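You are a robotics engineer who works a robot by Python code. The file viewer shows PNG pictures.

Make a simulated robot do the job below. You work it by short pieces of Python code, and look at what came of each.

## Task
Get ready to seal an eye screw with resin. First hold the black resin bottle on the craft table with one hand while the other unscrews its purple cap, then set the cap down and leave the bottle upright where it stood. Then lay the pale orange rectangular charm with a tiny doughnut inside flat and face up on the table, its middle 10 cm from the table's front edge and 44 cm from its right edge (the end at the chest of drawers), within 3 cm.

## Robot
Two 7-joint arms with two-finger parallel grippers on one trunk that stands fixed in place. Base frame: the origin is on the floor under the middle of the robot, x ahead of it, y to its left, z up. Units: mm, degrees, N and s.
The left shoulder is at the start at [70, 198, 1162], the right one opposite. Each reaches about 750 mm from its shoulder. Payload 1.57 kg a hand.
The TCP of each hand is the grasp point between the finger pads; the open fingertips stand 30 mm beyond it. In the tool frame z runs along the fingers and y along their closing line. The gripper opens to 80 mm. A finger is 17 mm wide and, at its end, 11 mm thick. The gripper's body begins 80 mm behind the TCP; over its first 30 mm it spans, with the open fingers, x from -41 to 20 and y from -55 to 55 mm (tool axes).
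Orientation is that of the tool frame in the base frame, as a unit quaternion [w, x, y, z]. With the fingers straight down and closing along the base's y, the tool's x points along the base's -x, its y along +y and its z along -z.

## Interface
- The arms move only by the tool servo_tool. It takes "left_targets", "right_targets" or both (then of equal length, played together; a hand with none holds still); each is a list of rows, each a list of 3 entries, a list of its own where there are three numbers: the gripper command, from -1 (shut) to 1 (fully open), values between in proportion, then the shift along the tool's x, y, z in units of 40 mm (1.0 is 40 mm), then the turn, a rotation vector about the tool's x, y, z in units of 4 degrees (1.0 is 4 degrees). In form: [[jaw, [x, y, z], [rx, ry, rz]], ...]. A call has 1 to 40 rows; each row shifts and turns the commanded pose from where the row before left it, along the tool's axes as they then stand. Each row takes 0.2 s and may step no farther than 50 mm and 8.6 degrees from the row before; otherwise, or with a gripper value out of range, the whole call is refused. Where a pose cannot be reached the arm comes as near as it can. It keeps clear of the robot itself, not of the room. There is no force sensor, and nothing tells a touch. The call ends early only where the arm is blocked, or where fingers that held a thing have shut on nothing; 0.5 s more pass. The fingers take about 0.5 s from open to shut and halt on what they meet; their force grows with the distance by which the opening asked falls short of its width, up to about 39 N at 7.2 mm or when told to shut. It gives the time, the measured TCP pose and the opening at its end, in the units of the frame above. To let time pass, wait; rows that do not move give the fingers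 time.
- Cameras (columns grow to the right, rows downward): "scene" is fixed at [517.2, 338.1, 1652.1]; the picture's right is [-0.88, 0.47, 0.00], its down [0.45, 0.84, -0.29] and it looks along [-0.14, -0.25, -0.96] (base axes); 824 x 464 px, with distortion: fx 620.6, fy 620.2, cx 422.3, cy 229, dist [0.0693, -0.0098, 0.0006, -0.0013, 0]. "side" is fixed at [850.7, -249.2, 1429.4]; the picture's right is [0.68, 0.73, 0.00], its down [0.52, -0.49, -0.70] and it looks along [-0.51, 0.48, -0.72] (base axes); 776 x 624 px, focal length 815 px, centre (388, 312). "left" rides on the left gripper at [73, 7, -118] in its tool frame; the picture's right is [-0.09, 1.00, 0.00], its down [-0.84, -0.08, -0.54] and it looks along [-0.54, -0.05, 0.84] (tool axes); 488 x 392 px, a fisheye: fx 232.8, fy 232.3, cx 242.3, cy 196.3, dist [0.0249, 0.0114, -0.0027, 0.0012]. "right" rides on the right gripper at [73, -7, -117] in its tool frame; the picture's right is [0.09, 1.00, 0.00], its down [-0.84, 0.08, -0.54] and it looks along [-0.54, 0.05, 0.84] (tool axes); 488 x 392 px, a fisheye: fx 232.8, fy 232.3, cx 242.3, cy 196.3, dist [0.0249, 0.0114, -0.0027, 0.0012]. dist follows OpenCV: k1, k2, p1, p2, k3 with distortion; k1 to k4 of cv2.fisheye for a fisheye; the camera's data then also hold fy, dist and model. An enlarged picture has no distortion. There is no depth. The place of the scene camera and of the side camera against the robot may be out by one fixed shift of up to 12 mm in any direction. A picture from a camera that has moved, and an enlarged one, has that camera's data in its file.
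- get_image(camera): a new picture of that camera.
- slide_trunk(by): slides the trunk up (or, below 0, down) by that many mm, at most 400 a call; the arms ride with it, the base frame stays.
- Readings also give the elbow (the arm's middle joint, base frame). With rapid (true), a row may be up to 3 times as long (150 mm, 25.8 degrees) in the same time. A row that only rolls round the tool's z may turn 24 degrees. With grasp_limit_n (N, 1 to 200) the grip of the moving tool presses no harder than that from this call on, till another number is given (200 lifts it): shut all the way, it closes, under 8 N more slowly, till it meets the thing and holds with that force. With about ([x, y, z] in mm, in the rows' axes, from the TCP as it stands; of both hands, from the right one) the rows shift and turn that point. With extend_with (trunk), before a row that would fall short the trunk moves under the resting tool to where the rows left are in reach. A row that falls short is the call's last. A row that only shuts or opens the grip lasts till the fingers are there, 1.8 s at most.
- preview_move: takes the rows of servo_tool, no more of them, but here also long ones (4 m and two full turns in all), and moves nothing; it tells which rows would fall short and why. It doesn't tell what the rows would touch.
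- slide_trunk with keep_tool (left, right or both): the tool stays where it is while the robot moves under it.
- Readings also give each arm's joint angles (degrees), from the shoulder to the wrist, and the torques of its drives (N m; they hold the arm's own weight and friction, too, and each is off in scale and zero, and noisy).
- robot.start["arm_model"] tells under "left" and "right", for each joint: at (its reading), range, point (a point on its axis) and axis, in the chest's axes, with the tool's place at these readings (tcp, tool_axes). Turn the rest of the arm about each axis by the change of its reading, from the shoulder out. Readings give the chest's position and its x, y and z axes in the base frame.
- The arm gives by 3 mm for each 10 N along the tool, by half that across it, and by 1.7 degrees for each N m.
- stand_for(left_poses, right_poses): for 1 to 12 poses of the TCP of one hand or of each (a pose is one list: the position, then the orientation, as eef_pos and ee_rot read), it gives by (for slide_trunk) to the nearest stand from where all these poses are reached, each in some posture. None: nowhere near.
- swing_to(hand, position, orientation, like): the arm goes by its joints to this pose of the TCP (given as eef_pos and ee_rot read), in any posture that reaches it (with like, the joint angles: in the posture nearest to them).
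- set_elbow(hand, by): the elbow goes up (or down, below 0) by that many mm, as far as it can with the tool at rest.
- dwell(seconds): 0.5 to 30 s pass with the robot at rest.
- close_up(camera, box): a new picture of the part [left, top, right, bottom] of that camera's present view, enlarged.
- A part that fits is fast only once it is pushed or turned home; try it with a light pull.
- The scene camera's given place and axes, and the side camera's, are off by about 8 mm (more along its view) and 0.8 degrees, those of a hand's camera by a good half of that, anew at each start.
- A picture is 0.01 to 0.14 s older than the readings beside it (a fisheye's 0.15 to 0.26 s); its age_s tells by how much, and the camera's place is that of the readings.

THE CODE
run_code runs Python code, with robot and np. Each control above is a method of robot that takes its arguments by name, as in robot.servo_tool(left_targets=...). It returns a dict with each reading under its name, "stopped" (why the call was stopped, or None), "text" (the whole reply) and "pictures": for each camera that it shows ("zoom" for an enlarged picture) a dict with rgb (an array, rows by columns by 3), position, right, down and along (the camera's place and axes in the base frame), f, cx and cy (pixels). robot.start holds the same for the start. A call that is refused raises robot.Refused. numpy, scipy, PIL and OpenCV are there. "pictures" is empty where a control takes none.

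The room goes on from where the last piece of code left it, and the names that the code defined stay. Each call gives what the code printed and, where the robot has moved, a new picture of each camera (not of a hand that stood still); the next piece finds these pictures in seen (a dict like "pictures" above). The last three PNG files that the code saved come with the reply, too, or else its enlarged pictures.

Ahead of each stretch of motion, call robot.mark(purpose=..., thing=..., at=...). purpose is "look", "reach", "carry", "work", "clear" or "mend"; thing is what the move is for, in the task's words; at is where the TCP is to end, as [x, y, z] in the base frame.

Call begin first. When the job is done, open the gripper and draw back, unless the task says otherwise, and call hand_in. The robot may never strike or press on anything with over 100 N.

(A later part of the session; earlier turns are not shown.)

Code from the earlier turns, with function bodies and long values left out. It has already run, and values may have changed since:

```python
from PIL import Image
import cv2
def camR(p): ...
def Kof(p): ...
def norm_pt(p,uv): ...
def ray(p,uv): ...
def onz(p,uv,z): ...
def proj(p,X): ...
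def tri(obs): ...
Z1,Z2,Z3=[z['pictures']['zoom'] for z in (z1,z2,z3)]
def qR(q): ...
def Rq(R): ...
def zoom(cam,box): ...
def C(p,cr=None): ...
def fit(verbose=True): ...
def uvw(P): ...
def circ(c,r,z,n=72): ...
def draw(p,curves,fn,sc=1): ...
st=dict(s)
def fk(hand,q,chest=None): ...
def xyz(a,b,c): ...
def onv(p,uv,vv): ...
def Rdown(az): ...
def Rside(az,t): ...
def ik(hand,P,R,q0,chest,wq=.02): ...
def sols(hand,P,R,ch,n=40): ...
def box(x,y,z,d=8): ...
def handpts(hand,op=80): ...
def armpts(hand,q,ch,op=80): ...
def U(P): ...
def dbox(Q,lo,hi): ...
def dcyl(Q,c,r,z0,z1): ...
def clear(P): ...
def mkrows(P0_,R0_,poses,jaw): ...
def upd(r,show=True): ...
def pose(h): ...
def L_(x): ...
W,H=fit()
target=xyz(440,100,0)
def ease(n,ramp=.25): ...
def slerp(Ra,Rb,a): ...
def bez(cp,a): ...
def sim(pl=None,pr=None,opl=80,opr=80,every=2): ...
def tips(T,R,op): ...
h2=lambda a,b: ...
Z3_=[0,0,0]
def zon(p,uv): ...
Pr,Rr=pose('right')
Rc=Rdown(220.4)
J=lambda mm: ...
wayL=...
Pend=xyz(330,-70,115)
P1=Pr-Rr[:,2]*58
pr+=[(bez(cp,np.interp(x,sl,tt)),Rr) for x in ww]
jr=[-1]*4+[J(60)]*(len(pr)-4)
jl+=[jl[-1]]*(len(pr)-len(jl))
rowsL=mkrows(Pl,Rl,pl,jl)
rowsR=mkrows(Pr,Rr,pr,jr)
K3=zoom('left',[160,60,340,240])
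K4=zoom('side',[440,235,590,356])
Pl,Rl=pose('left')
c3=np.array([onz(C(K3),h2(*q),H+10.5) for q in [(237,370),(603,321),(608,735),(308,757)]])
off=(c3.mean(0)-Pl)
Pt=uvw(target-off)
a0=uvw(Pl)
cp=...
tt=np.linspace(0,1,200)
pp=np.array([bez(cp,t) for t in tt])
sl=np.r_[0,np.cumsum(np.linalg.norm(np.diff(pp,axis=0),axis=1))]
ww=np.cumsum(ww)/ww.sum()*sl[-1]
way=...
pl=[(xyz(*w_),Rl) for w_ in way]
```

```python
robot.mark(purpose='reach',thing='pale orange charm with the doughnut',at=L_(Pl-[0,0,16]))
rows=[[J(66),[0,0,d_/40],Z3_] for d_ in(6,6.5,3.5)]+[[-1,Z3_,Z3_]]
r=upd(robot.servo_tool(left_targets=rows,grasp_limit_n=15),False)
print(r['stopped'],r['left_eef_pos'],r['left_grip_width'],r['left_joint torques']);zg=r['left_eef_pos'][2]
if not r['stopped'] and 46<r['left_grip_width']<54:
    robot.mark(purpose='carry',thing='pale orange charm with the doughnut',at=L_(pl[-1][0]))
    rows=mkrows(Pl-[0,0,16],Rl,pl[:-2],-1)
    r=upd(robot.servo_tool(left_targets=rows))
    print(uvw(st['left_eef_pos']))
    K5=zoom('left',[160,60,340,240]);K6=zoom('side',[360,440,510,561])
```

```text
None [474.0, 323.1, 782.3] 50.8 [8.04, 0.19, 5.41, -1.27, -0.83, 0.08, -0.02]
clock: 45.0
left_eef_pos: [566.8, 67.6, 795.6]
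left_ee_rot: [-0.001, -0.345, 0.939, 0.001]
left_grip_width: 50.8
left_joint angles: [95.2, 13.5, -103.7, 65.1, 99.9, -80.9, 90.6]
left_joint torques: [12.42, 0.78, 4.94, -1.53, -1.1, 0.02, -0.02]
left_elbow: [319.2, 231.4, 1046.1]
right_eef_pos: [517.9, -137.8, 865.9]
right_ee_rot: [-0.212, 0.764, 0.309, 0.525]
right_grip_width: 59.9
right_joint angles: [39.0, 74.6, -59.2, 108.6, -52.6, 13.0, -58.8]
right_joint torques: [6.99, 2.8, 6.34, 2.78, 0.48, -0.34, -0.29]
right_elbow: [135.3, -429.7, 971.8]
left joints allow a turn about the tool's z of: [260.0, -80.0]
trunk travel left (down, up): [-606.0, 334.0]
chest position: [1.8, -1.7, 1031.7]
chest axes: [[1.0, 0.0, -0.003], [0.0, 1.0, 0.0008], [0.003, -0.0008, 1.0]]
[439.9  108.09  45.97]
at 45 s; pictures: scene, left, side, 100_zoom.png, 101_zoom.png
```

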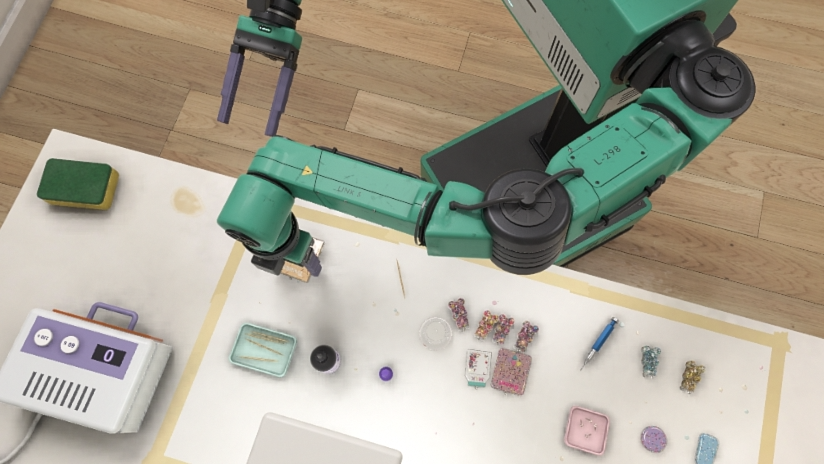

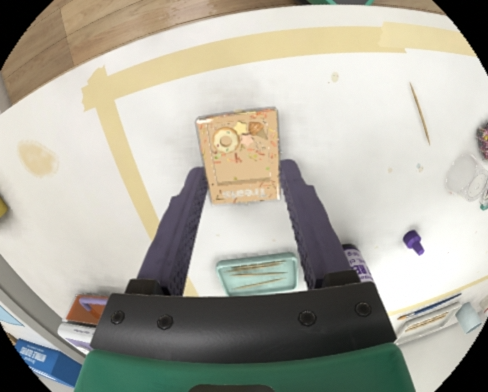

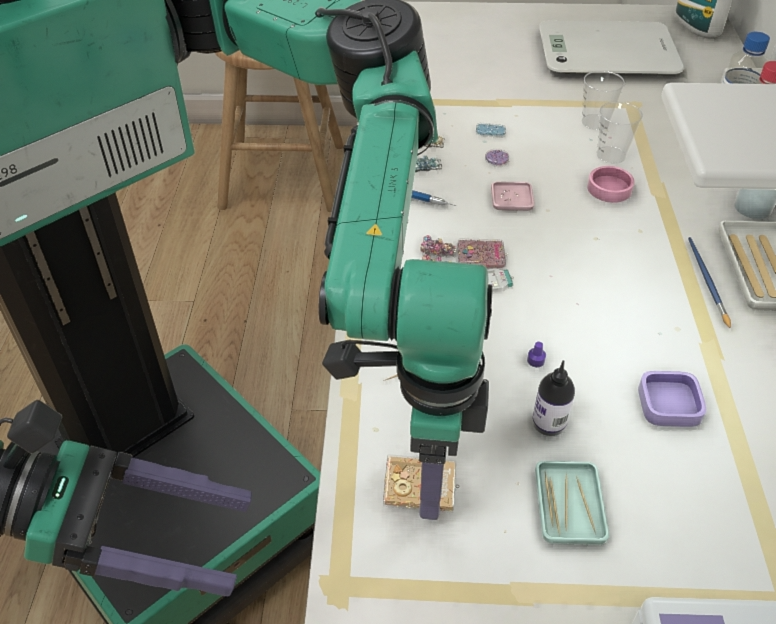

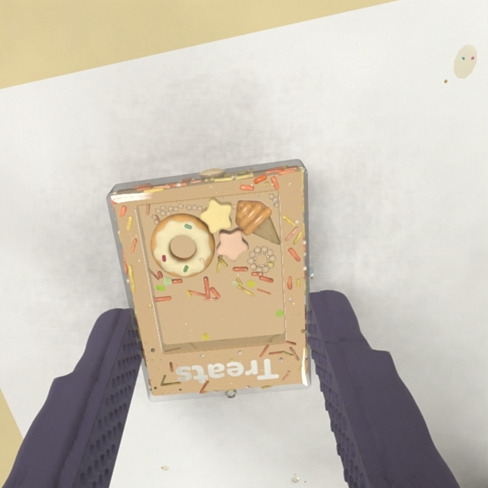

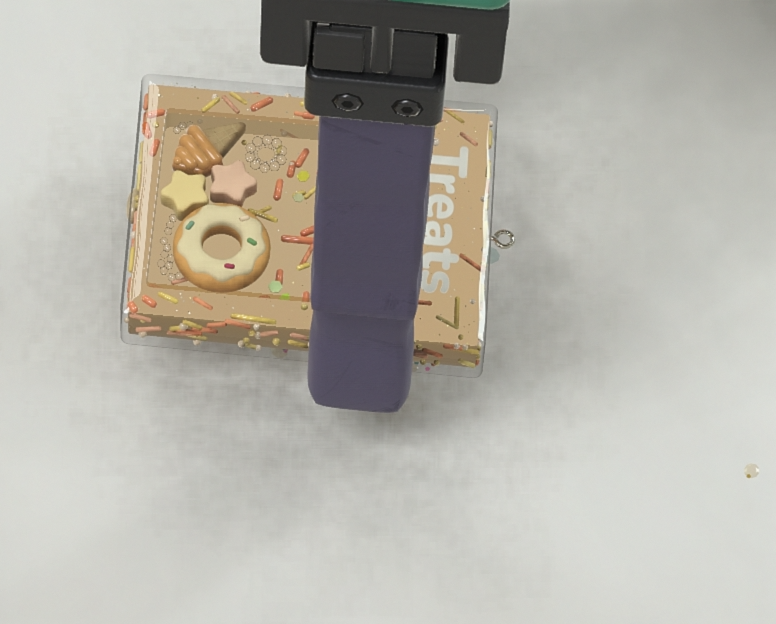

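```python
Pl,Rl=pose('left')
r=upd(robot.servo_tool(left_targets=[[-1,[0,0,d_/40],Z3_] for d_ in(6,5.5,2.5)]),False)
print(r['stopped'],r['left_eef_pos'],r['left_joint torques'])
if abs(r['left_eef_pos'][2]-zg)<2:
    Pl,Rl=pose('left');a0=uvw(Pl)
    way=[a0+d_ for d_ in np.array([(0,0,0),(0,0,12),(0,0,38),(6,-10,72),(22,-36,104),(42,-66,124),(56,-86,132),(60,-92,134)],float)]
    pl=[(xyz(*w_),Rl) for w_ in way];rows=mkrows(Pl,Rl,pl,J(72));rows[0]=[J(72),Z3_,Z3_]
    robot.mark(purpose='clear',thing='pale orange charm with the doughnut',at=L_(pl[-1][0]))
    r=upd(robot.servo_tool(left_targets=rows))
    Q1=zoom('side',[360,440,510,561]);Q2=zoom('side',[480,325,630,446]);Q3=zoom('left',[30,110,230,310])
```

```text
None [569.1, 67.6, 782.7] [11.57, 1.12, 4.35, -1.82, -0.85, -0.12, -0.04]
clock: 48.2
left_eef_pos: [460.6, 45.0, 915.9]
left_ee_rot: [0.0, -0.345, 0.939, 0.001]
left_grip_width: 71.9
left_joint angles: [111.0, 27.8, -95.5, 100.4, 108.9, -91.1, 112.3]
left_joint torques: [9.71, 0.62, 5.87, -2.46, -0.88, 0.03, 0.0]
left_elbow: [290.1, 289.2, 1115.3]
right_eef_pos: [518.9, -138.0, 863.6]
right_ee_rot: [-0.212, 0.764, 0.309, 0.525]
right_grip_width: 59.9
right_joint angles: [39.1, 74.5, -59.2, 108.4, -52.6, 13.1, -58.8]
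right_joint torques: [7.43, 3.78, 6.08, 3.25, 0.45, -0.43, -0.21]
right_elbow: [136.7, -432.8, 973.0]
left joints allow a turn about the tool's z of: [280.0, -60.0]
trunk travel left (down, up): [-606.0, 334.0]
chest position: [3.5, -0.8, 1032.1]
chest axes: [[1.0, 0.0, -0.0026], [0.0, 1.0, 0.0007], [0.0026, -0.0007, 1.0]]
at 48 s; pictures: scene, left, side, 105_zoom.png, 106_zoom.png, 107_zoom.png
```

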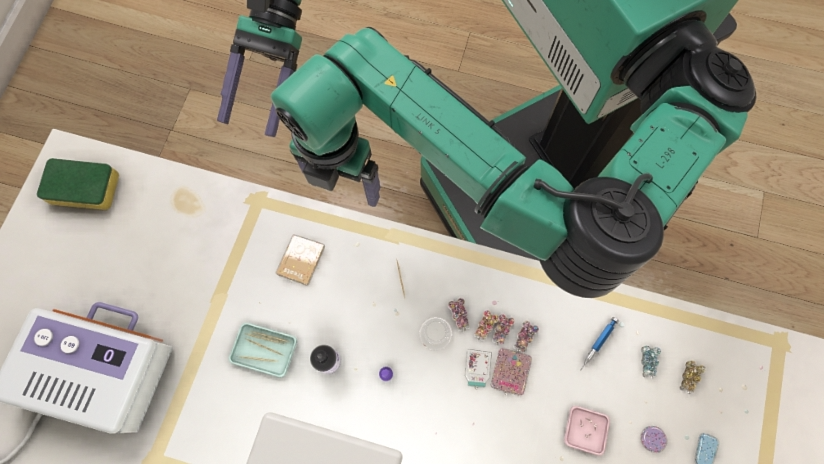

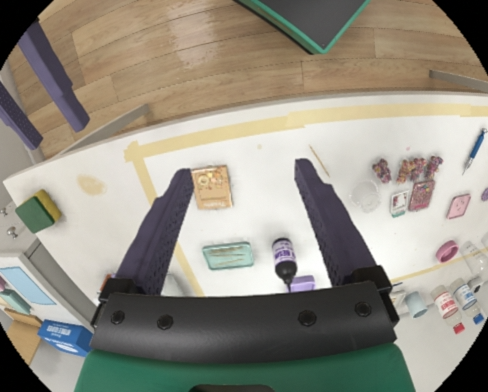

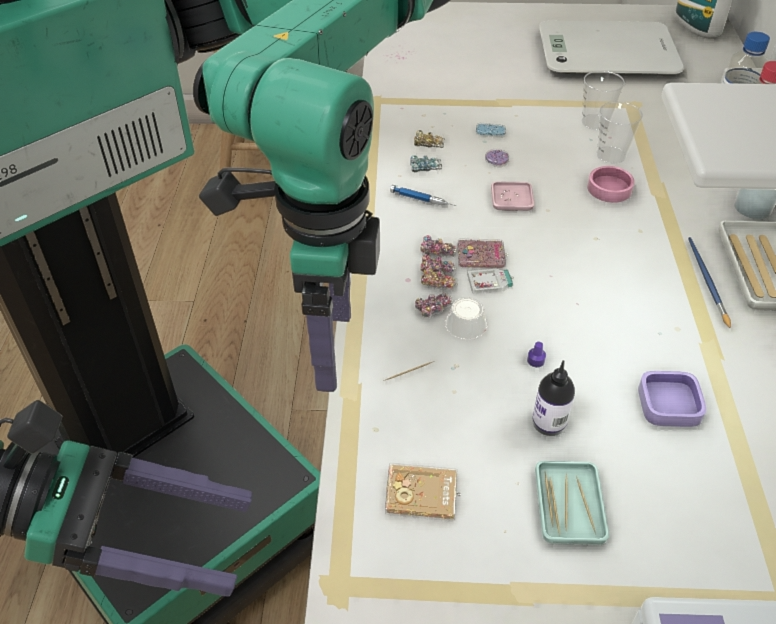

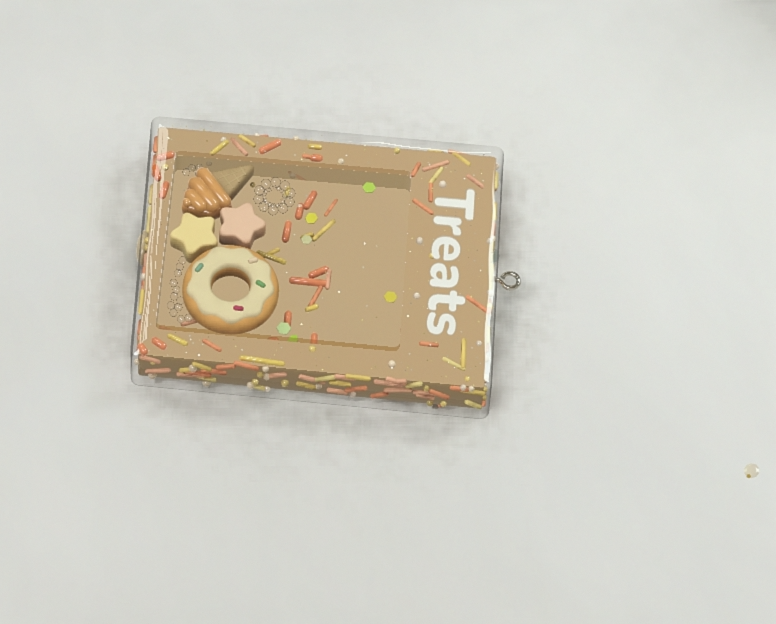

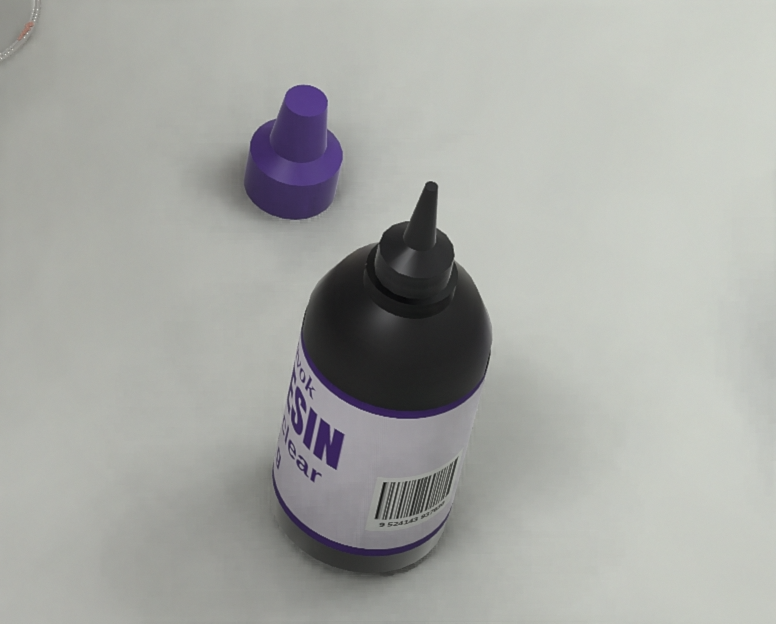

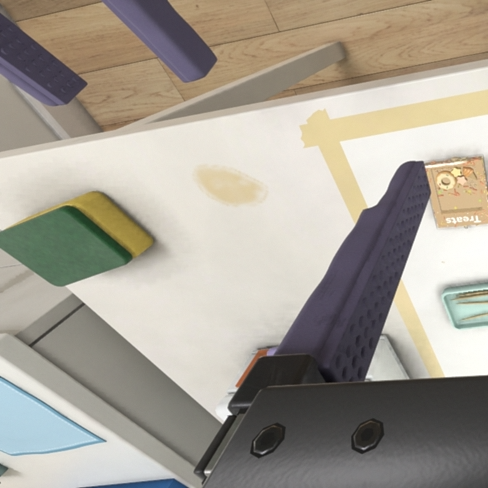

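```python
c4=np.array([onz(C(Q1),q,H+10.5) for q in [(152,117),(505,148),(491,381),(131,348)]]);print('charm (from right edge, from front edge)',uvw(c4.mean(0)))
seen['scene']['cam']='scene';print('by scene camera',uvw(onz(C(seen['scene']),(301,260),H+8)))
print('right edge by left camera',uvw(onz(C(Q3),(150,360),H)),'front edge',uvw(onz(C(Q3),(244,110),H)))
print('bottle shift',onz(C(Q2),(379,521),H+15)-onz(C(Z1),(377,497),H+15))
```

```text
charm (from right edge, from front edge) [441.67  97.62  10.5 ]
by scene camera [442.85  98.59   8.  ]
right edge by left camera [  5.48 264.26   0.  ] front edge [293.17  -2.69   0.  ]
bottle shift [0.47 0.03 0.  ]
at 48 s; pictures: none, as the robot has not moved
```

Request:
hand_in()

```text
Handed in.
```

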